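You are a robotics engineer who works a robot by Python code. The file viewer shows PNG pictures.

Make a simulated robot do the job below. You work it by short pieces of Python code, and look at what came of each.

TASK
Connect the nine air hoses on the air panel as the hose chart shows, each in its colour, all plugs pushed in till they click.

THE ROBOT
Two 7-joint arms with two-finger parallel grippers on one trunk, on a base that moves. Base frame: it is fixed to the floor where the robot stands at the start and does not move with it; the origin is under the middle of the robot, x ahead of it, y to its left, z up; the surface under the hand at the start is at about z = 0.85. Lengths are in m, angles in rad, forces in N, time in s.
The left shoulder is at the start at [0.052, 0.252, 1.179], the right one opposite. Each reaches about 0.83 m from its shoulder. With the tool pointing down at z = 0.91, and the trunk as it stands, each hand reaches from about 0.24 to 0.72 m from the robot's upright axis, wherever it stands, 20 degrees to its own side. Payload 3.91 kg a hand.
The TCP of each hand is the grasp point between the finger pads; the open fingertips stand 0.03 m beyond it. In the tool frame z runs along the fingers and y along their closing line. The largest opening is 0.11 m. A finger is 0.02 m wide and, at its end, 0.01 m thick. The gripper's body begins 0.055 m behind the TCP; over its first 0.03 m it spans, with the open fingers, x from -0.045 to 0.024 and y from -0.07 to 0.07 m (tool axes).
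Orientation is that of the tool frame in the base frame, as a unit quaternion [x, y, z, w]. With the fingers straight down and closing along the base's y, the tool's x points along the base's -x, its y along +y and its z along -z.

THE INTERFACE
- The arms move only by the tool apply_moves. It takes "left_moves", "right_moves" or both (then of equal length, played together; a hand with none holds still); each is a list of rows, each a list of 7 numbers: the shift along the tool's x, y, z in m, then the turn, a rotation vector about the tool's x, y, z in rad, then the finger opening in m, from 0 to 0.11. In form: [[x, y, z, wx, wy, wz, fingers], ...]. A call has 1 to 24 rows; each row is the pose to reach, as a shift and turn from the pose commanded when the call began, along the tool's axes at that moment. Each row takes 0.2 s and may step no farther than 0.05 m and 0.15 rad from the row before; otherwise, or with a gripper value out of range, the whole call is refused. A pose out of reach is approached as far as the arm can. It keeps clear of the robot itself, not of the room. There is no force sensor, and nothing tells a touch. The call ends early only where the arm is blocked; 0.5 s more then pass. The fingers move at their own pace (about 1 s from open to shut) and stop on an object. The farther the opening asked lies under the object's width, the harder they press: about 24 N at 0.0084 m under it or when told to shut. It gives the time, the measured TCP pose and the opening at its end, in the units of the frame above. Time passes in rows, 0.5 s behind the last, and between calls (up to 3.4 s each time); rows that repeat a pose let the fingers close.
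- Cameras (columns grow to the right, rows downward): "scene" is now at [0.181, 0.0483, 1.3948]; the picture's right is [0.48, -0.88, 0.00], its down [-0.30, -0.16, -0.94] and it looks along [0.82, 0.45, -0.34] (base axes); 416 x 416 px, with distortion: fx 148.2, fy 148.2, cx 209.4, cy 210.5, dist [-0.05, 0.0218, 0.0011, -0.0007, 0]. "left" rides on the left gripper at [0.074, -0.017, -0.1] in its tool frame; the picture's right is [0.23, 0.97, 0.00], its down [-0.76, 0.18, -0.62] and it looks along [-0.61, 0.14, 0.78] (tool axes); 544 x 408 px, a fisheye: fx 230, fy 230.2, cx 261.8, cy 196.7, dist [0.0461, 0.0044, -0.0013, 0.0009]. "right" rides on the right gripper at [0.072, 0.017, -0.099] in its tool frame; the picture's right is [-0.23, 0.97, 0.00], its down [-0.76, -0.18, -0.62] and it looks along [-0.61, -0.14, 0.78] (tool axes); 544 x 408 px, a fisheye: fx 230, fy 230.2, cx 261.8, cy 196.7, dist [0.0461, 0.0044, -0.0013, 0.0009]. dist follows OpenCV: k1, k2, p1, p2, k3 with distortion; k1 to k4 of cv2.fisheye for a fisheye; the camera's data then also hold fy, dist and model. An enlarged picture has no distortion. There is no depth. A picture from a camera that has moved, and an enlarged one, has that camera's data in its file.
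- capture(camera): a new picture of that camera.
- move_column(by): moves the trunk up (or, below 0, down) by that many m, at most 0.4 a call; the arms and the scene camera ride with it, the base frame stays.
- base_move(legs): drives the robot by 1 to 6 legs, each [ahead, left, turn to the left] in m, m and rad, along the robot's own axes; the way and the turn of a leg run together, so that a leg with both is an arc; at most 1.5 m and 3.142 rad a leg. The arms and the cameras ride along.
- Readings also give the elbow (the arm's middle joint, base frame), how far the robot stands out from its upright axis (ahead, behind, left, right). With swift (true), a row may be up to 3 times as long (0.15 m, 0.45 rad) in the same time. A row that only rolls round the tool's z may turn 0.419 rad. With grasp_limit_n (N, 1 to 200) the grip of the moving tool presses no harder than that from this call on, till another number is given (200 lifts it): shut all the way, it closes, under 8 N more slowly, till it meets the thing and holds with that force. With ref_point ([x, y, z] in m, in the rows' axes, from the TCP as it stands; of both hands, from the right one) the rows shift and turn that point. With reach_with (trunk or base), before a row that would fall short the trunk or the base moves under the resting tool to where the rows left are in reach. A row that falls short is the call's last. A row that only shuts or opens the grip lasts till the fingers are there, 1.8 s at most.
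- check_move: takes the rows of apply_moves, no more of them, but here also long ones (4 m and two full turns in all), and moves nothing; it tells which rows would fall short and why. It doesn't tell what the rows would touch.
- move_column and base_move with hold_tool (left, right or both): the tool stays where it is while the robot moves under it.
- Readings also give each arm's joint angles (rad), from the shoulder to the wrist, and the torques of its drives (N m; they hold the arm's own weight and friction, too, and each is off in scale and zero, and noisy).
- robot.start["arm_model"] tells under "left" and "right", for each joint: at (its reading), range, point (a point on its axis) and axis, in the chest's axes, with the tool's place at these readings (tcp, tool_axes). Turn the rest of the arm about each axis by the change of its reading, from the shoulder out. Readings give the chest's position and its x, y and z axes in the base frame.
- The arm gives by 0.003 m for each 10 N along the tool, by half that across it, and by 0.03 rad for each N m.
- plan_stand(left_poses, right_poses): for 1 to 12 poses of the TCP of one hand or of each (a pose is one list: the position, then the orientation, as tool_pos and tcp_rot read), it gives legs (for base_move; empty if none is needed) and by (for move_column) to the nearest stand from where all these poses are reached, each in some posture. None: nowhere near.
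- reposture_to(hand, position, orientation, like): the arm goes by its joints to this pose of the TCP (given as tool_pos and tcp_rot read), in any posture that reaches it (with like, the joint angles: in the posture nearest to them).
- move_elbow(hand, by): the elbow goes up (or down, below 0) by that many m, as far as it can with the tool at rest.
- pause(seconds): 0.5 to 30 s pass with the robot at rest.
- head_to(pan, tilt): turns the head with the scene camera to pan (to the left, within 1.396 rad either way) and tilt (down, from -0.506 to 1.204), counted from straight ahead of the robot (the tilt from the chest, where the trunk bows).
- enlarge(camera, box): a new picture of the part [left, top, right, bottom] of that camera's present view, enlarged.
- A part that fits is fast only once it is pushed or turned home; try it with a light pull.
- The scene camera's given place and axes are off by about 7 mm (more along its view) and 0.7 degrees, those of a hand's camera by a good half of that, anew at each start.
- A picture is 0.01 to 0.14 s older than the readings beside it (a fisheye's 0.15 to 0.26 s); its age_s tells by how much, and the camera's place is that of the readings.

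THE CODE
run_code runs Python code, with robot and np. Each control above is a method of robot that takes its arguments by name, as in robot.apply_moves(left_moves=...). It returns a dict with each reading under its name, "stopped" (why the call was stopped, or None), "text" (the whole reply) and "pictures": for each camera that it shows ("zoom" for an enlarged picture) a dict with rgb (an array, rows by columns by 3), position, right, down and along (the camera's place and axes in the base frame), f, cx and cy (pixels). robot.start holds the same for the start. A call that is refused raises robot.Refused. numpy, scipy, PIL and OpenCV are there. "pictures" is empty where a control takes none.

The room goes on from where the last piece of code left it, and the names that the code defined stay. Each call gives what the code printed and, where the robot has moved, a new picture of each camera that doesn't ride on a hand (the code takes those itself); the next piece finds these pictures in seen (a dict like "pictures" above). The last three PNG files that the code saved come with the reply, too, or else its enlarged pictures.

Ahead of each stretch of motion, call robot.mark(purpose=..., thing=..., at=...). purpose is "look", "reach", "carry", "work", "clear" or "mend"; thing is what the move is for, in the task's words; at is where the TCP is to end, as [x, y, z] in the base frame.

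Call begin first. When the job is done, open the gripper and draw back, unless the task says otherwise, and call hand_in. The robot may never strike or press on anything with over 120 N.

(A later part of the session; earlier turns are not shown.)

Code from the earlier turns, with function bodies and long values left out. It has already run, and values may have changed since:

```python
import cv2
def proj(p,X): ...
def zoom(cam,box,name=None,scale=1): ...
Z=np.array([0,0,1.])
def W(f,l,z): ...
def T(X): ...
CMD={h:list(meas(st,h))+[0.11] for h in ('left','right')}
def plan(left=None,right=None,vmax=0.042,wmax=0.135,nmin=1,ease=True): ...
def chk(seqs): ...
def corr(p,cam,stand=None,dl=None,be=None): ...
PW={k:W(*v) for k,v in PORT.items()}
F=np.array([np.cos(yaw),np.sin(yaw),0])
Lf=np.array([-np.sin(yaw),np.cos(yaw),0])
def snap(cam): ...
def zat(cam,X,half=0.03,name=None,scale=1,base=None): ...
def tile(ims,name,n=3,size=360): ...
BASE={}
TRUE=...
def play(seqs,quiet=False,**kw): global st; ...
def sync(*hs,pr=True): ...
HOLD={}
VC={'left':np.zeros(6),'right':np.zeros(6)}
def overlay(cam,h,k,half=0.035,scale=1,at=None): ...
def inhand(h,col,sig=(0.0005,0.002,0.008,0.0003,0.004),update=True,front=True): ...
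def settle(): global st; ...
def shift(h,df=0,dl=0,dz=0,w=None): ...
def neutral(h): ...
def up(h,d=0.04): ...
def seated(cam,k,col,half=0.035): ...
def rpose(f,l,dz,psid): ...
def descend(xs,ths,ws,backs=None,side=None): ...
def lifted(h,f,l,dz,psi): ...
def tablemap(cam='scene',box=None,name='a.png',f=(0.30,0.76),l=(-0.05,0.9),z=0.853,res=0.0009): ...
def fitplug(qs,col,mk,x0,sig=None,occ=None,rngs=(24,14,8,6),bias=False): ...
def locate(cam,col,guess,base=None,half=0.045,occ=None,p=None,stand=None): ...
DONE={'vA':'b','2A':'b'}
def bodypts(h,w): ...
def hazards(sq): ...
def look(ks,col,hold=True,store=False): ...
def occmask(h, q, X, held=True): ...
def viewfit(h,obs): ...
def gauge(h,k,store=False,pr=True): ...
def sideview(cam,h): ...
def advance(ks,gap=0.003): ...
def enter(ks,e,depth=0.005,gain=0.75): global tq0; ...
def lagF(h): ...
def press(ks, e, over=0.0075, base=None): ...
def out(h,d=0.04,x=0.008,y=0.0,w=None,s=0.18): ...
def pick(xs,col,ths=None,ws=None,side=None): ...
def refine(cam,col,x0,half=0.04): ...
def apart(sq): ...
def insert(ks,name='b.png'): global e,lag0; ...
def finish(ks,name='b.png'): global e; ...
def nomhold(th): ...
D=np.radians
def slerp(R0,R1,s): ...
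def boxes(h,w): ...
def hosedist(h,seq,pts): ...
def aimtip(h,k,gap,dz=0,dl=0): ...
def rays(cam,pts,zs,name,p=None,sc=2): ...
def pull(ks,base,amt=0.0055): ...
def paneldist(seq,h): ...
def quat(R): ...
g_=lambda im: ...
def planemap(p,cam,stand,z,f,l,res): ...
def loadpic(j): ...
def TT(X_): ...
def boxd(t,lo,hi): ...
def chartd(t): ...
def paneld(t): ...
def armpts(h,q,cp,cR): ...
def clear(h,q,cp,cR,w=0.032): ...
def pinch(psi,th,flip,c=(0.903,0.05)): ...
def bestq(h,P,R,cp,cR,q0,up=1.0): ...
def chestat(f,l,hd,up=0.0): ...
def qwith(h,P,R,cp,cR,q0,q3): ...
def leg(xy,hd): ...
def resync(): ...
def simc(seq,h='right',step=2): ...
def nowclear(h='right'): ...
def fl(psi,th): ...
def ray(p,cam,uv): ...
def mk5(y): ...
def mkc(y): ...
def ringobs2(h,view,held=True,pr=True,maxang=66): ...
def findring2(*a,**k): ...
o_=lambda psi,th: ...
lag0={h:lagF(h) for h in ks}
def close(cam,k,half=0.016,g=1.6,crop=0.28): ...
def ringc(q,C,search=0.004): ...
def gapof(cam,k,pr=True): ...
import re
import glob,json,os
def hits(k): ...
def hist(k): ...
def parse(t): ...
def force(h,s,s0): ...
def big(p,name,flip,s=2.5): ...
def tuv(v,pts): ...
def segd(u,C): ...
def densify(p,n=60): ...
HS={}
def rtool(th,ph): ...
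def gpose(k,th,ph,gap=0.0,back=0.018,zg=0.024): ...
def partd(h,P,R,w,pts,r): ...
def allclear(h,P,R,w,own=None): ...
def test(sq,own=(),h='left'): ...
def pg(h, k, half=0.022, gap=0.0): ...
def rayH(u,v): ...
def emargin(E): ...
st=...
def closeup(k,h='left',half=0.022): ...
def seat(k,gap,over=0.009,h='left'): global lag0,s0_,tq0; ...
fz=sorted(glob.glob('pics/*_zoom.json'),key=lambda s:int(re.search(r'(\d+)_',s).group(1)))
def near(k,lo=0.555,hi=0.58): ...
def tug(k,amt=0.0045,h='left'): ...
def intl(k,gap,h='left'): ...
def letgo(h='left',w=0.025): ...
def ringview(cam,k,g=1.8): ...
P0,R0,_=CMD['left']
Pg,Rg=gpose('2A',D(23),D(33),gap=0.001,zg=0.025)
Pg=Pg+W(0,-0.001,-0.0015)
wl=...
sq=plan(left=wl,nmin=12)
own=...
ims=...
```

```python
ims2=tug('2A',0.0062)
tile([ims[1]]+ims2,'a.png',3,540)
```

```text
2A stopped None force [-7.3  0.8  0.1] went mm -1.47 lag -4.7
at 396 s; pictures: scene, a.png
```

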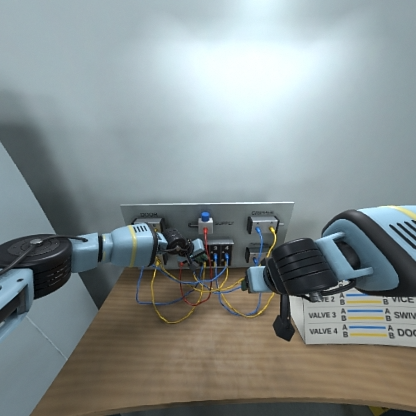

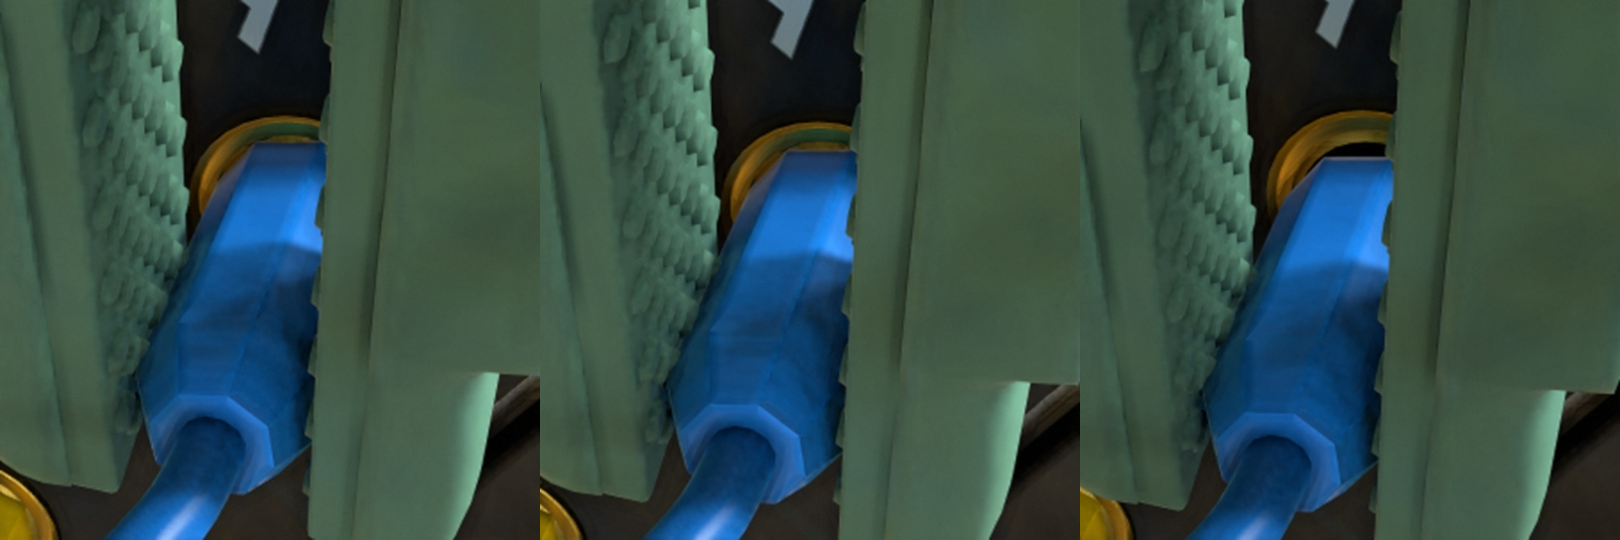

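```python
robot.mark(purpose='mend',thing='light pull on the blue plug at VALVE 2 A',at=[float(x) for x in CMD['left'][0]-F*0.003])
ims3=tug('2A',(lag0['left']-lagF('left'))+0.003)
tile([ims2[0]]+ims3,'a.png',3,540)
print(T(CMD['left'][0]),st['left_width'])
```

```text
2A stopped None force [ 3.2 -1.6 -2.5] went mm -6.68 lag -1.1
[0.6725 0.4579 1.0007] 0.0123
at 397 s; pictures: scene, a.png
```

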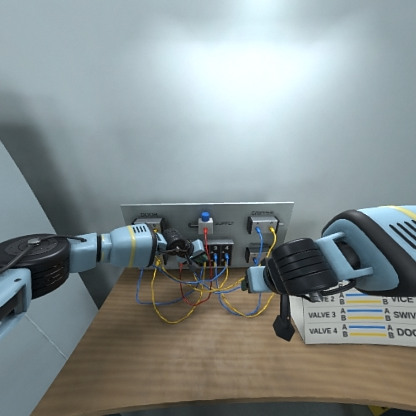

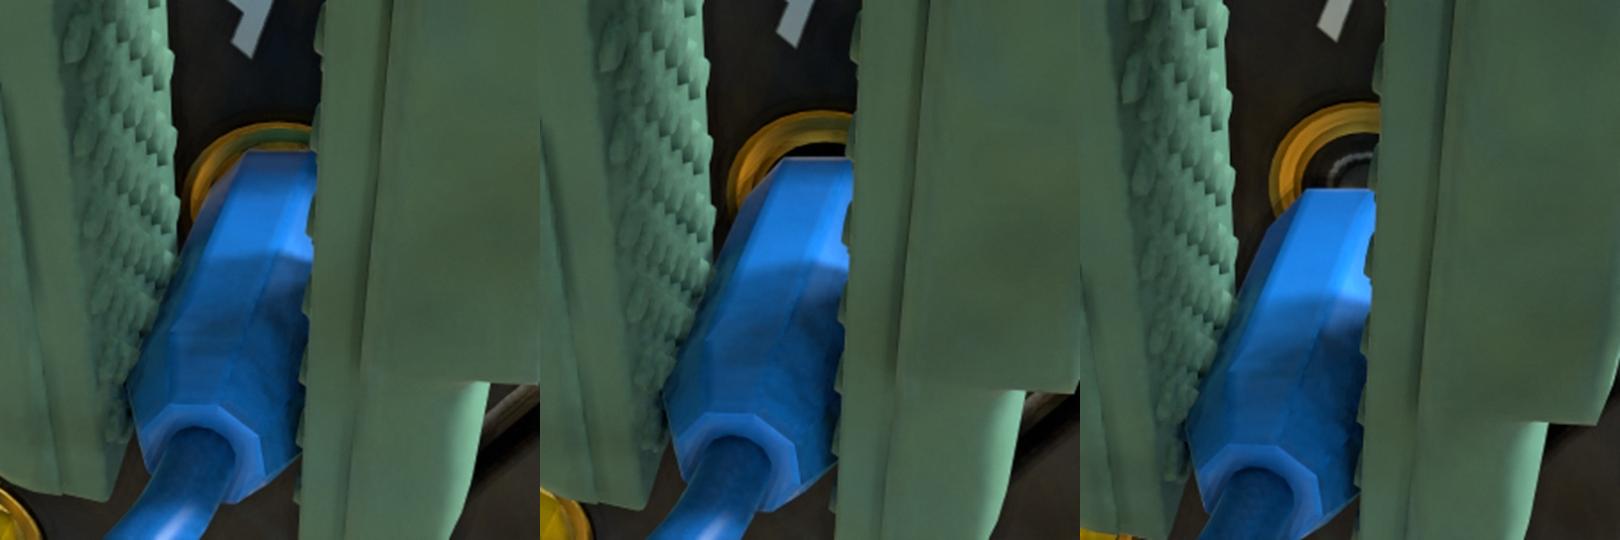

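```python
robot.mark(purpose='mend',thing='lift the blue plug clear of VALVE 2 A',at=[float(x) for x in CMD['left'][0]-F*0.007])
play(plan(left=[shift('left',-0.007)],vmax=0.005),quiet=True);settle();sync('left',pr=False)
print(force('left',st,s0_),T(CMD['left'][0]),st['left_width'])
def plugfit(k,x0,h='left',pr=True):
    # plug against its ring in the hand camera; x = gap, dl, dz, yaw, pitch, roll
    p=zat(h,PW[k]-F*(0.008+x0[0]*0.6),0.024,base=BASE[h]);VC[h]=np.zeros(6);q=corr(p,h)
    r=findring2(h,p,k,0.0035,False);C=r[2] if r else PW[k]
    if pr: print('ring',None if r is None else (round(r[1],2),round(r[3],2)),(T(C-PW[k])*1000).round(2))
    return p,q,C
p_,q_,C_=plugfit('2A',[0.016])
tile([np.clip(p_['rgb'][::-1,::-1]*1.5,0,255).astype(np.uint8),BASE['left']['rgb'][::-1,::-1][:,68:476]],'a.png',2,600)
BASE['right']=snap('right')
pr_=zat('right',PW['2A']-F*0.02,0.03,base=BASE['right']);ps_=zat('scene',PW['2A']-F*0.02,0.035)
tile([np.ascontiguousarray(pr_['rgb'][::-1,::-1]),ps_['rgb']],'b.png',2,600)
```

```text
[ 2.8 -2.1 -2.4] [0.6646 0.4575 0.9999] 0.0123
ring None [0. 0. 0.]
at 398 s; pictures: scene, a.png, b.png
```

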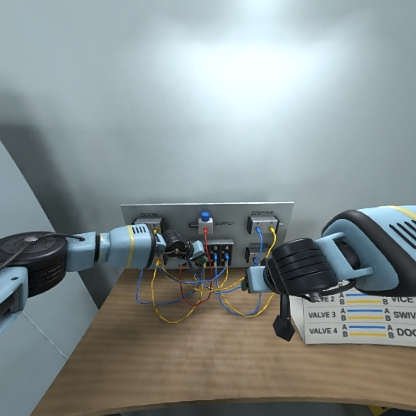

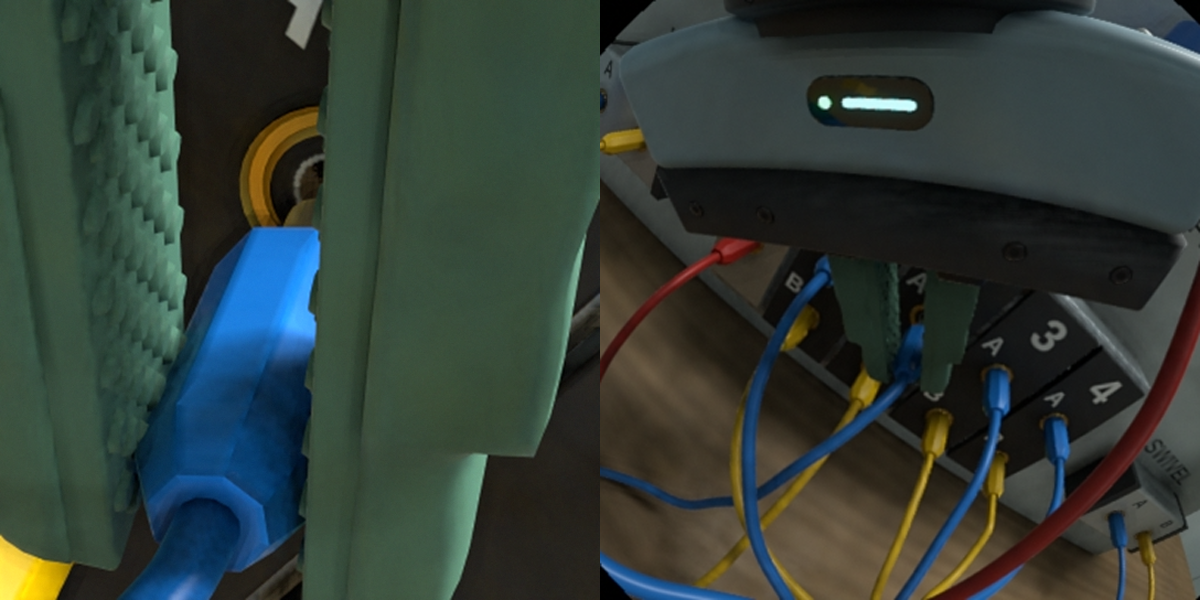

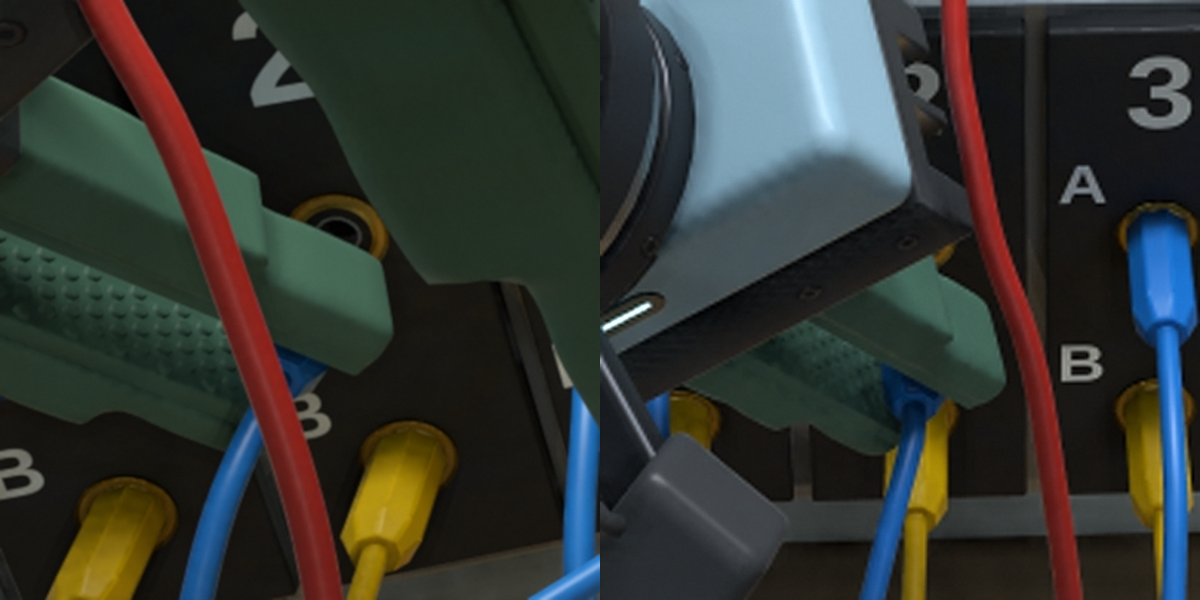

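```python
DONE.pop('2A')
HOLD['left']=np.array([-0.0185,0.0308,0.407,0,0])
im=inhand('left','b',sig=(0.001,0.002,0.02,0.0003,0.008))
e=gauge('left','2A')
tile([np.ascontiguousarray(im),overlay('left','left','2A',0.025)],'a.png',2,600)
```

```text
left hold [-0.0182  0.0312  0.4068 -0.0001  0.0004] n 27 med 0.56 tip shift (plug axes, mm) [-0.11 -0.09 -0.45]
left lv103 2A 0.97/0.20(0.0,0.1)
left 2A tip-port mm [-4.84 -0.23 -1.1 ] face gap 16.34 dir [ 1.    -0.001 -0.004] n 1 viewcorr [-0.  0. -0. -0. -0. -0.]
at 398 s; pictures: a.png
```

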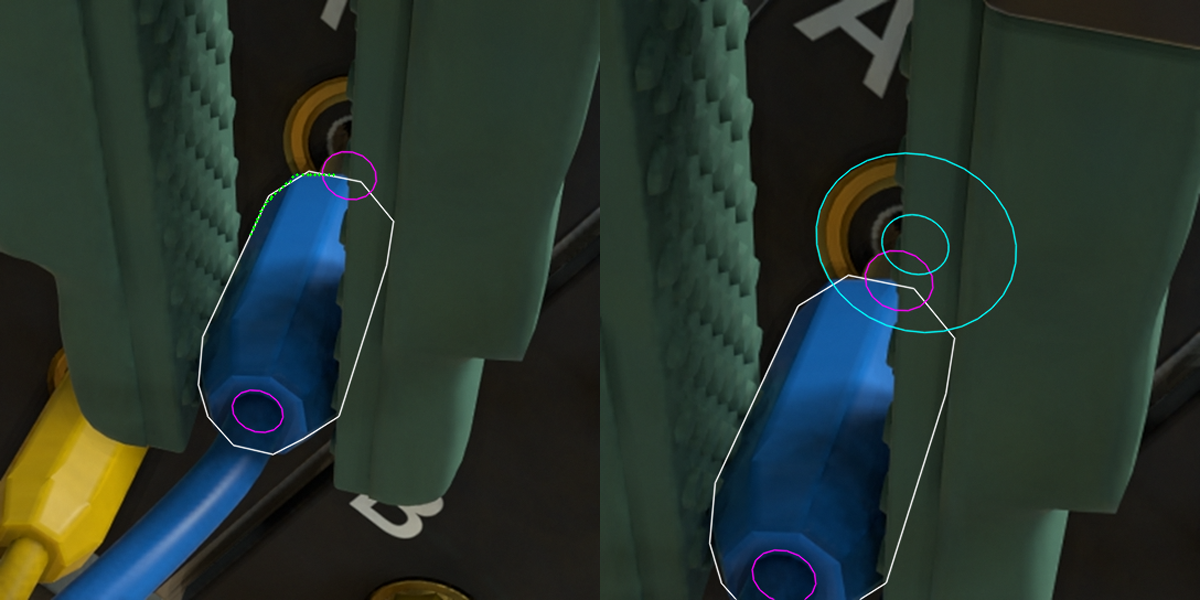

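```python
ks={'left':'2A'}
robot.mark(purpose='mend',thing='press the blue plug into VALVE 2 A again',at=[float(x) for x in CMD['left'][0]+F*0.0165])
lag0={'left':lagF('left')};s0_=st
e=enter(ks,{'left':e});ims=[closeup('2A',half=0.015)];print('lag',(lagF('left')-lag0['left'])*1000,T(CMD['left'][0]))
if e['left'][0]>0.0021:
    e=press(ks,e,0.0115,lag0);ims.append(closeup('2A',half=0.015));print(force('left',st,s0_),T(CMD['left'][0]))
tile([ims2[0]]+ims,'a.png',3,540)
```

```text
left 2A tip-port mm [ 3.88 -0.37 -0.41] face gap 7.62 dir [ 1.    -0.002 -0.004] n 1 viewcorr [-1.1  0.7  0.  -0.2 -0.2 -0. ]
force {'left': array([ 2.5, -0.6,  1.3])}
lag 1.6387028192723871 [0.6728 0.4577 0.9996]
left 2A tip-port mm [13.43 -0.56 -0.96] face gap -1.93 dir [ 1.    -0.01  -0.018] n 0 viewcorr [0. 0. 0. 0. 0. 0.]
force {'left': array([19.2, -1.5, -0.4])} lag mm {'left': np.float64(8.7)}
[18.9 -1.5 -0.4] [0.6833 0.4575 1.0007]
at 402 s; pictures: scene, a.png
```

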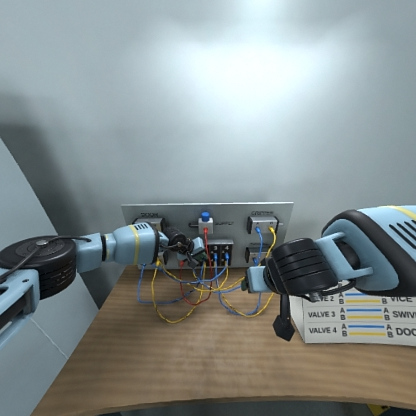

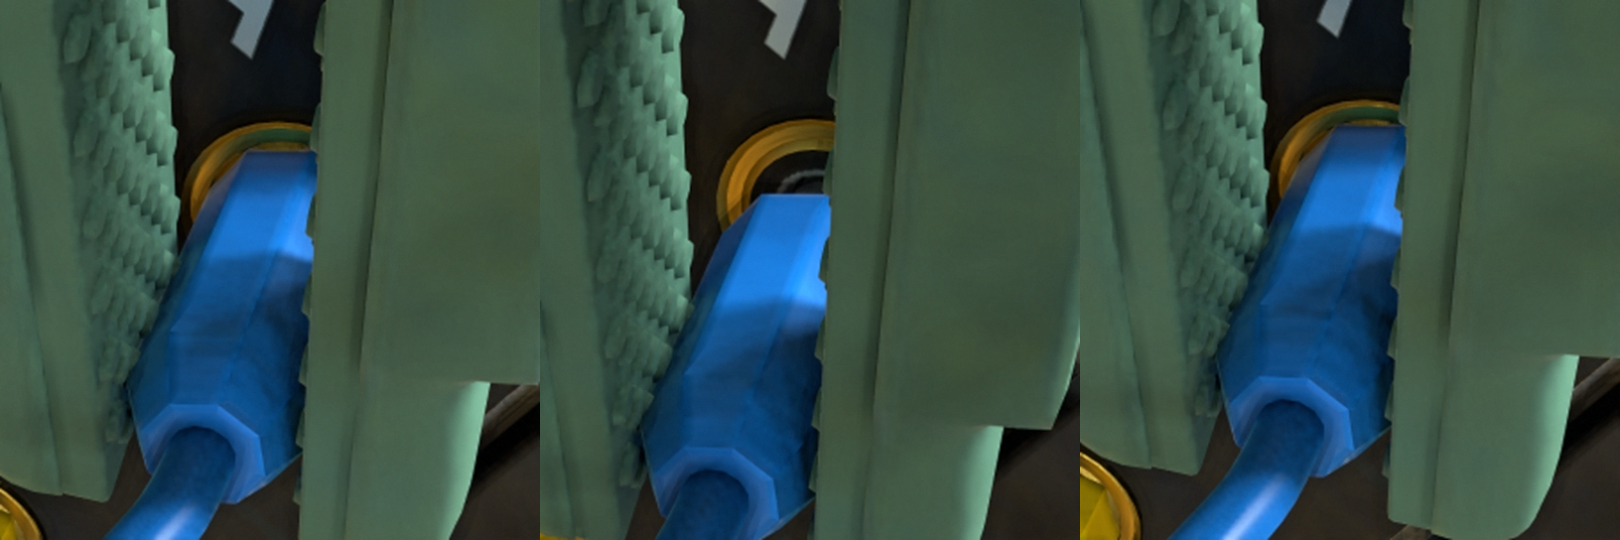

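```python
robot.mark(purpose='work',thing='light pull on the blue plug at VALVE 2 A',at=[float(x) for x in CMD['left'][0]])
ims4=tug('2A',0.0055)
tile(ims4+[ims2[1]],'a.png',3,540);print(T(CMD['left'][0]))
```

```text
2A stopped None force [-7.7  1.3  3.6] went mm -2.47 lag -3.0
[0.6808 0.4564 0.9984]
at 403 s; pictures: scene, a.png
```

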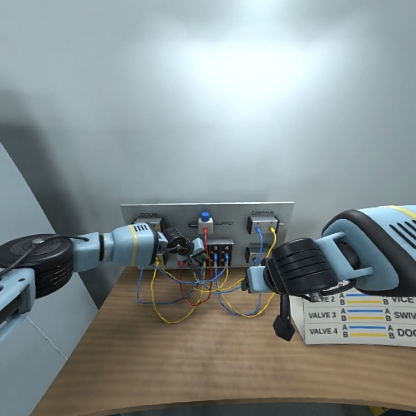

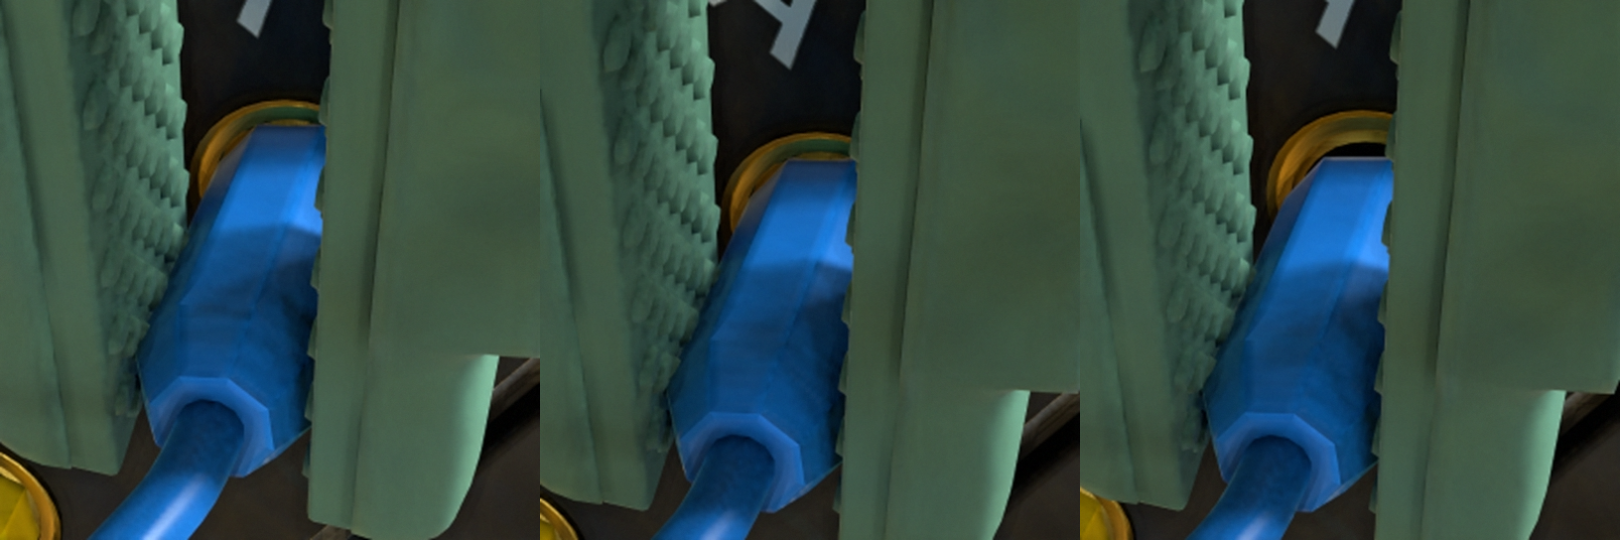

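```python
ims5=tug('2A',(lag0['left']-lagF('left'))+0.002)
tile([ims4[0]]+ims5,'a.png',3,540);print(T(CMD['left'][0]))
```

```text
2A stopped None force [-10.2   2.9   4.8] went mm -0.03 lag -5.0
[0.6808 0.4575 1.0005]
at 404 s; pictures: scene, a.png
```

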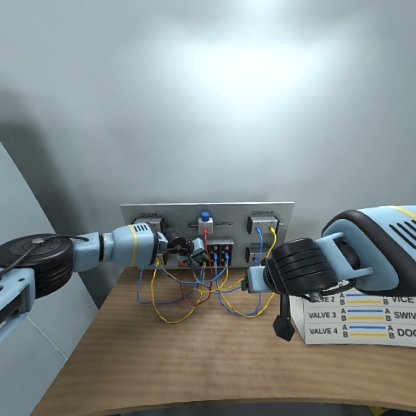

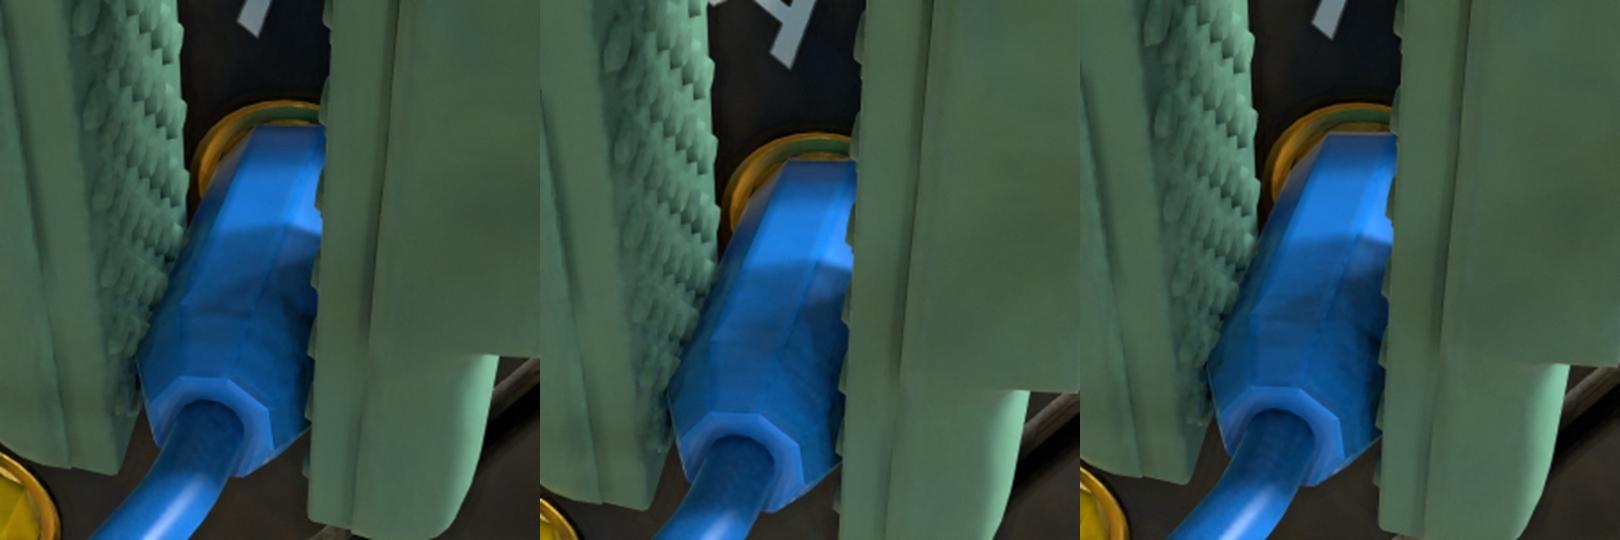

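```python
print('TRUE',T(TRUE['left'][0]))
ims6=tug('2A',(lag0['left']-lagF('left'))+0.003)
tile([ims4[0]]+ims6,'a.png',3,540);print(T(CMD['left'][0]),T(TRUE['left'][0]))
```

```text
TRUE [0.6764 0.4588 1.0003]
2A stopped None force [-10.    2.3   4.5] went mm -2.83 lag -5.2
[0.6779 0.4566 0.9999] [0.6734 0.4588 1.0003]
at 405 s; pictures: scene, a.png
```

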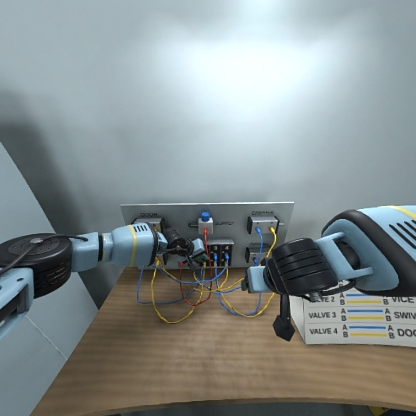

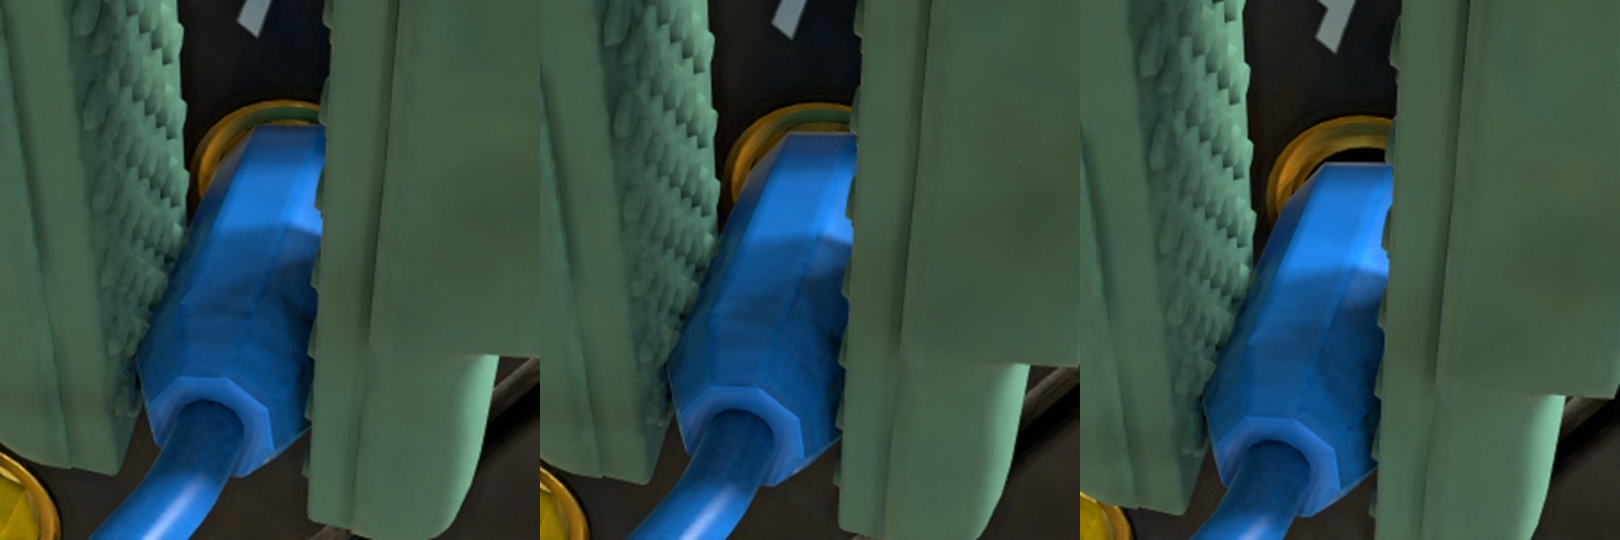

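```python
cand=[]
for j in fz:
    n=int(re.search(r'(\d+)_',j).group(1))
    if n>1000: break
    d=json.load(open(j));d={a:(np.array(v) if isinstance(v,list) else v) for a,v in d.items()}
    for k in ['P','1A','1B','4A','4B','gA','gB','dA','dB','sup']:
        v=PW[k]-d['position'];z=v@d['along']
        if z<0.03: continue
        uv=proj(d,PW[k]);ang=np.degrees(np.arccos(v@F/np.linalg.norm(v)))
        if 200<uv[0]<340 and 200<uv[1]<340 and np.linalg.norm(v)<0.36: cand.append((ang,np.linalg.norm(v),n,k,j))
cand.sort(key=lambda c:-np.sin(np.radians(c[0]))**2/c[1])
ims=[];used=set()
for ang,dist,n,k,j in cand:
    key=(k,round(ang/4),round(dist*30))
    if key in used: continue
    used.add(key);d=loadpic(j);uv=proj(d,PW[k]);s=np.abs(np.array([proj(d,PW[k]+0.0088*(np.cos(a)*Lf+np.sin(a)*Z)) for a in np.linspace(0,6.28,20)])-uv).max();r=s*1.7
    M=np.array([[400/(2*r),0,200-uv[0]*400/(2*r)],[0,400/(2*r),200-uv[1]*400/(2*r)]]);c=cv2.warpAffine(d['rgb'],M,(400,400),flags=cv2.INTER_CUBIC)[::-1,::-1]
    c=np.ascontiguousarray(np.clip(c*1.5,0,255).astype(np.uint8));cv2.putText(c,'%s %d a%.0f d%.2f'%(k,n,ang,dist),(4,20),0,0.6,(255,255,255),2);ims.append(c)
    if len(ims)==12: break
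tile(ims,'a.png',4,400)
```

```text
at 405 s; pictures: a.png
```

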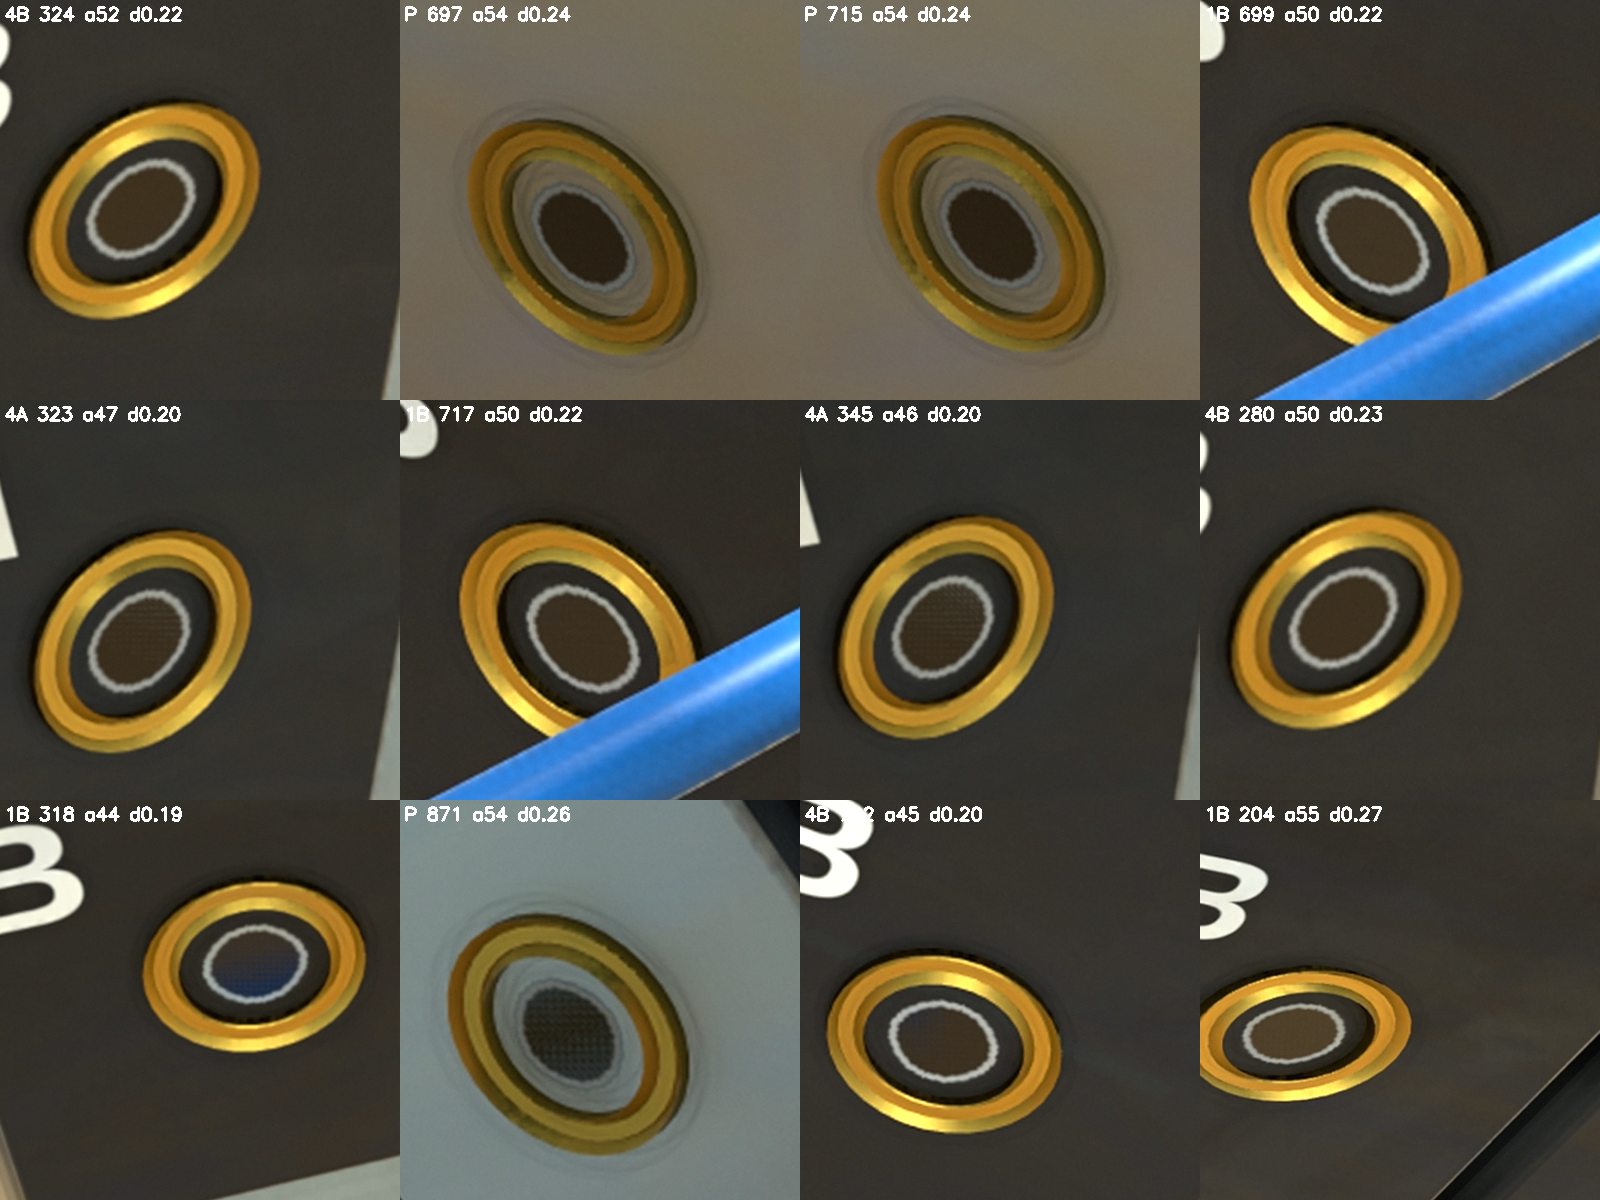

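```python
robot.mark(purpose='mend',thing='press the blue plug at VALVE 2 A home',at=[float(x) for x in CMD['left'][0]+F*0.005])
d=0.6925-T(TRUE['left'][0])[0];print(d)
play(plan(left=[shift('left',d)],vmax=0.005),quiet=True);settle();sync('left',pr=False)
print(force('left',st,s0_),T(CMD['left'][0]),(lagF('left')-lag0['left'])*1000,st['stopped']);a=closeup('2A',half=0.015)
DONE['2A']='b'
robot.mark(purpose='clear',thing='blue plug at VALVE 2 A',at=[float(x) for x in CMD['left'][0]])
letgo(w=0.024);print(st['left_width'],st['stopped'],T(CMD['left'][0]))
tile([ims4[0],a,closeup('2A',half=0.015)],'a.png',3,540)
P0,R0,_=CMD['left']
wl=[(P0-R0[:,2]*0.014-F*0.001,R0,0.024,0.1),(P0-R0[:,2]*0.03-F*0.003+Z*0.002,R0,0.024,0.2),(W(0.66,0.50,1.06),rtool(D(23),D(22)),0.026,0.36),(W(0.625,0.52,1.12),rtool(D(24),D(10)),0.035,0.56),(W(0.55,0.56,1.17),rtool(D(27),D(3)),0.06,0.78),(W(0.47,0.62,1.19),rtool(D(30),0),0.08,1.0)]
sq=plan(left=wl,nmin=14)
test(sq,('1A','2A'));chk(sq);
apart({'left':sq['left'],'right':[tuple(CMD['right'])]*len(sq['left'])})
```

```text
0.019131235241006683
[20.  -2.3 -1.2] [0.6821 0.4578 1.0008] 9.838471928600622 None
0.0243 None [0.6843 0.4585 1.0002]
0 [0.682 0.462 1.005] 0.024 (np.float64(8.6), '1A', 1) own 3.8 panel 2 arm-hose 41 elbowL 0.773 [ 1.73  0.37 -1.89  1.28 -1.52  0.58 -2.06] 0.0
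1 [0.678 0.465 1.011] 0.024 (np.float64(8.7), '1A', 1) own 4.4 panel 6 arm-hose 42 elbowL 0.779 [ 1.75  0.39 -1.9   1.32 -1.53  0.59 -2.04] 0.0
2 [0.672 0.47  1.02 ] 0.024 (np.float64(10.0), '1A', 1) own 11.9 panel 12 arm-hose 46 elbowL 0.788 [ 1.77  0.41 -1.9   1.36 -1.54  0.59 -2.02] 0.0
3 [0.667 0.479 1.033] 0.024 (np.float64(11.7), 'hred', 0) own 13.7 panel 17 arm-hose 58 elbowL 0.793 [ 1.82  0.43 -1.92  1.41 -1.55  0.64 -1.99] 0.0
4 [0.663 0.495 1.051] 0.025 (np.float64(24.4), 'hred', 0) own 27.6 panel 21 arm-hose 69 elbowL 0.797 [ 1.89  0.44 -1.94  1.44 -1.56  0.73 -1.98] 0.0
5 [0.654 0.505 1.074] 0.027 (np.float64(40.8), 'hred', 0) own 55.6 panel 30 arm-hose 88 elbowL 0.798 [ 1.97  0.44 -1.96  1.49 -1.57  0.83 -1.95] 0.0
6 [0.638 0.513 1.103] 0.031 (np.float64(42.0), 'hred', 2) own 90.5 panel 46 arm-hose 116 elbowL 0.800 [ 2.06  0.45 -1.98  1.57 -1.57  0.93 -1.91] 0.0
7 [0.617 0.524 1.128] 0.037 (np.float64(52.2), 'hred', 2) own 124.6 panel 66 arm-hose 142 elbowL 0.806 [ 2.14  0.47 -1.99  1.66 -1.58  1.02 -1.86] 0.0
8 [0.589 0.539 1.15 ] 0.047 (np.float64(56.7), 'hdB', 3) own 157.3 panel 94 arm-hose 167 elbowL 0.822 [ 2.23  0.52 -2.    1.79 -1.6   1.08 -1.8 ] 0.0
9 [0.558 0.555 1.167] 0.058 (np.float64(63.8), 'hdB', 3) own 186.9 panel 125 arm-hose 191 elbowL 0.839 [ 2.3   0.57 -2.01  1.92 -1.61  1.14 -1.75] 0.0
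10 [0.531 0.572 1.177] 0.065 (np.float64(78.5), 'hdB', 3) own 210.9 panel 151 arm-hose 209 elbowL 0.858 [ 2.36  0.63 -2.02  2.04 -1.63  1.18 -1.71] 0.0
11 [0.507 0.59  1.184] 0.071 (np.float64(99.0), 'hdB', 3) own 233.1 panel 175 arm-hose 226 elbowL 0.877 [ 2.41  0.7  -2.02  2.15 -1.64  1.21 -1.68] 0.0
12 [0.487 0.606 1.188] 0.076 (np.float64(118.5), 'hdB', 3) own 252.2 panel 195 arm-hose 241 elbowL 0.894 [ 2.45  0.76 -2.03  2.23 -1.65  1.24 -1.66] 0.0
13 [0.47 0.62 1.19] 0.08 (np.float64(135.5), 'hdB', 4) own 267.5 panel 211 arm-hose 253 elbowL 0.908 [ 2.48  0.82 -2.04  2.31 -1.66  1.26 -1.65] 0.0
14 rows: every row is in reach
hands apart 0.149 wrists 0.309
hose chord max 0.34
at 408 s; pictures: scene, a.png
```

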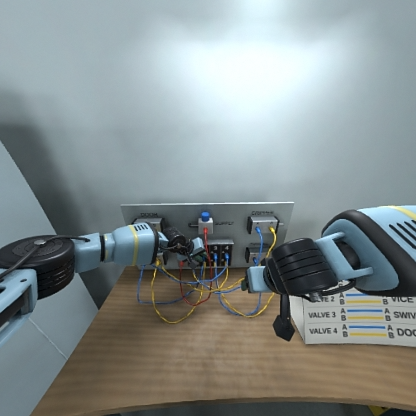

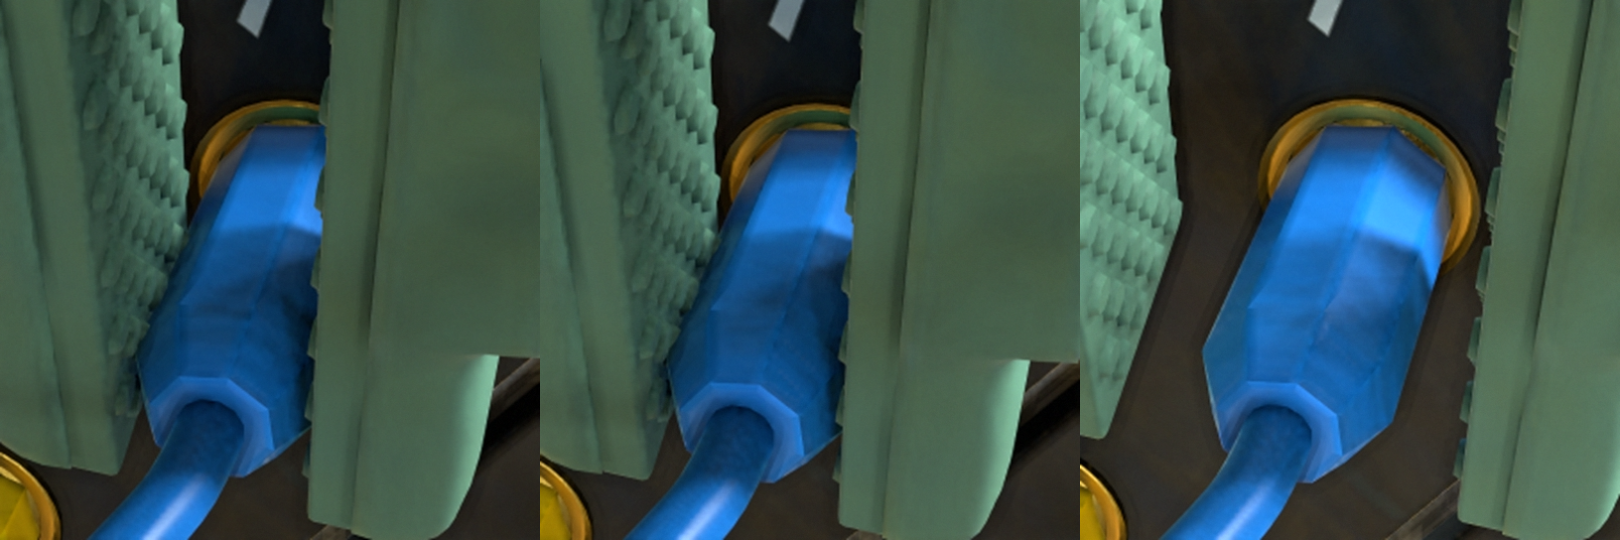

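```python
tile([ringview('left',k) for k in ['P','1B','2B','3A','3B','4A','4B','sA']],'a.png',4,400)
BASE['right']=snap('right')
tile([ringview('right',k) for k in ['sA','sB','4A','4B']]+[ringview('scene',k,1.3) for k in ['sup','gA','gB','3A']],'b.png',4,400)
```

```text
at 408 s; pictures: a.png, b.png
```

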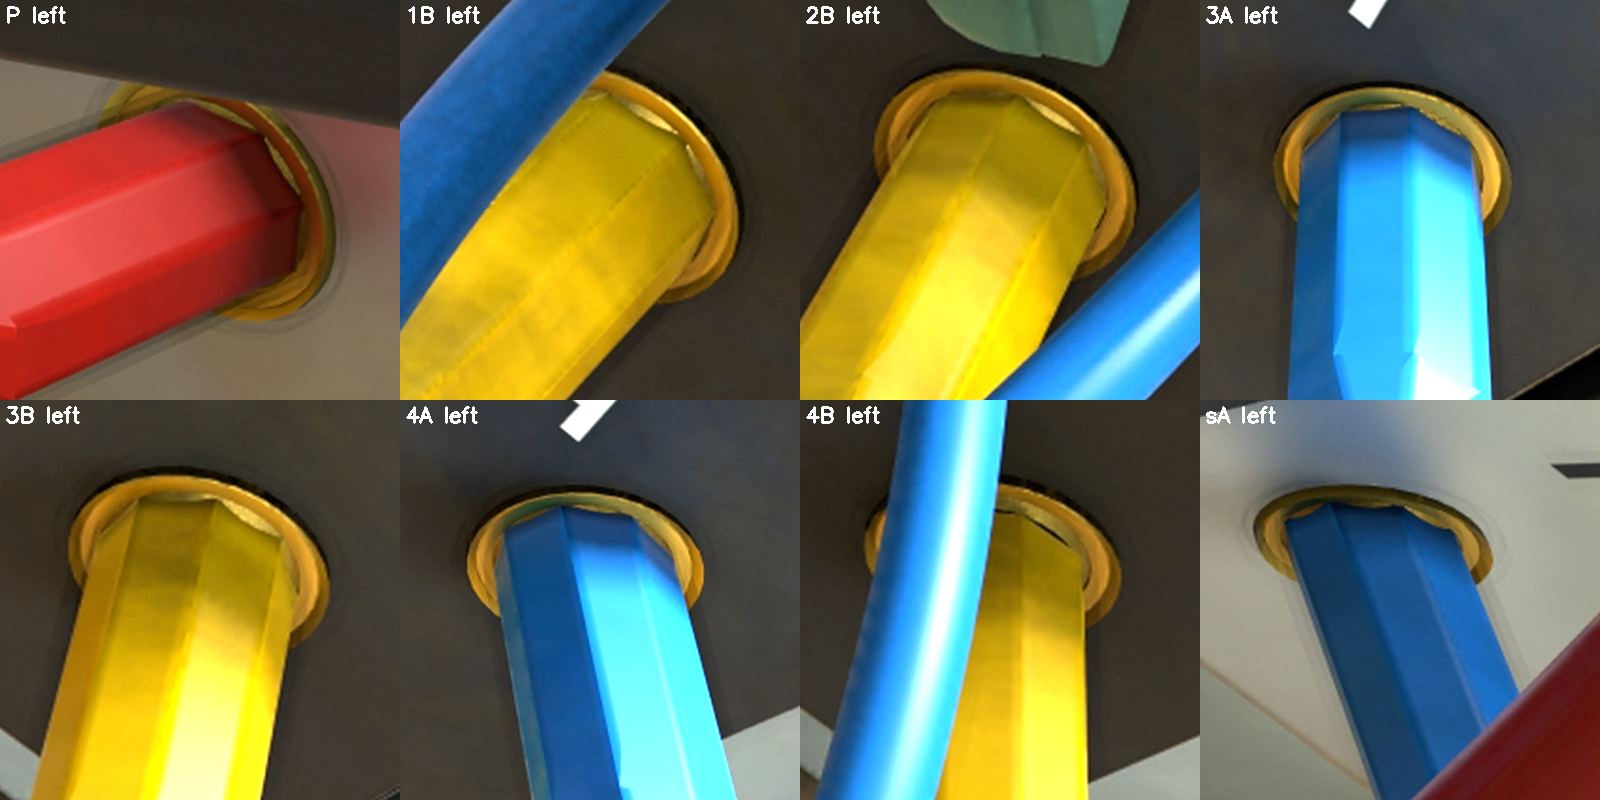

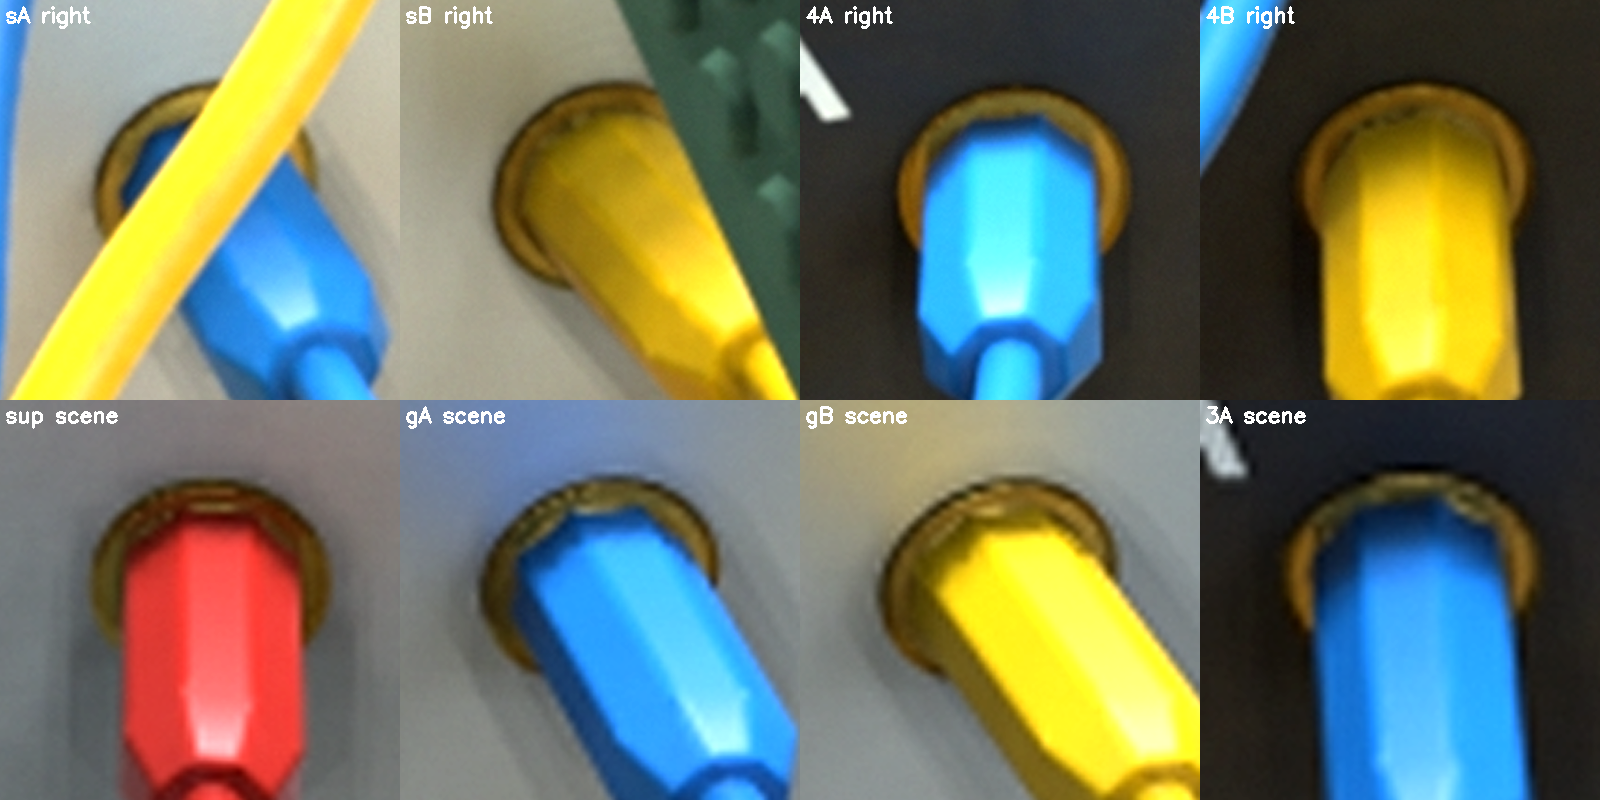

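```python
def flat(p,cam,k,g=1.6):
    q=corr(p,cam);C,s=ringc(q,PW[k]);C,s=ringc(q,C,0.002)
    n=500;gg=(np.arange(n)-n/2+0.5)*0.00005;v=q['position']-C;vl=np.array([v@Lf,v[2]]);tn=np.linalg.norm(vl)/-(v@F);u=vl/np.linalg.norm(vl)
    up_=u[0]*Lf+u[1]*Z;rt=np.cross(F,up_);A,B=np.meshgrid(gg,gg);X=C+A.reshape(-1,1)*rt-B.reshape(-1,1)*up_;uv=proj(q,X).astype(np.float32).reshape(n,n,2)
    im=cv2.remap(q['rgb'],uv[...,0],uv[...,1],cv2.INTER_CUBIC);im=np.ascontiguousarray(np.clip(im*g,0,255).astype(np.uint8))
    for a in np.linspace(0,2*np.pi,48,endpoint=False):
        for r,c in((0.0088,(255,0,0)),(0.00704,(0,255,0)),(0.0065,(255,255,255))): cv2.circle(im,(int(n/2+r/0.00005*np.cos(a)),int(n/2+r/0.00005*np.sin(a))),1,c,-1)
    cv2.putText(im,'%s %s 1mm=%.0fpx'%(k,cam,tn*20),(5,22),0,0.7,(255,255,255),2);return im
ims=[]
for cam,k in [('left','4B'),('left','3B'),('left','2B'),('left','4A'),('right','4B'),('right','2B'),('right','sB'),('right','4A')]:
    p=zat(cam,PW[k]-F*0.004,0.018,base=BASE[cam]);ims.append(flat(p,cam,k))
tile(ims,'a.png',4,420)
ims=[]
for k in ['sB','sA','4B','3B']:
    for j in fz[::-1]:
        n=int(re.search(r'(\d+)_',j).group(1))
        if n>1790 or n<1690: continue
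        d=json.load(open(j));d={a:(np.array(v) if isinstance(v,list) else v) for a,v in d.items()}
        if abs(T(d['position'])[0]-0.336)>0.003 or (PW[k]-d['position'])@d['along']<0.05: continue
        uv=proj(d,PW[k])
        if 120<uv[0]<420 and 120<uv[1]<420 and d['f']>1500: ims.append(flat(loadpic(j),'left',k));break
tile(ims,'b.png',4,420)
```

```text
at 408 s; pictures: a.png, b.png
```

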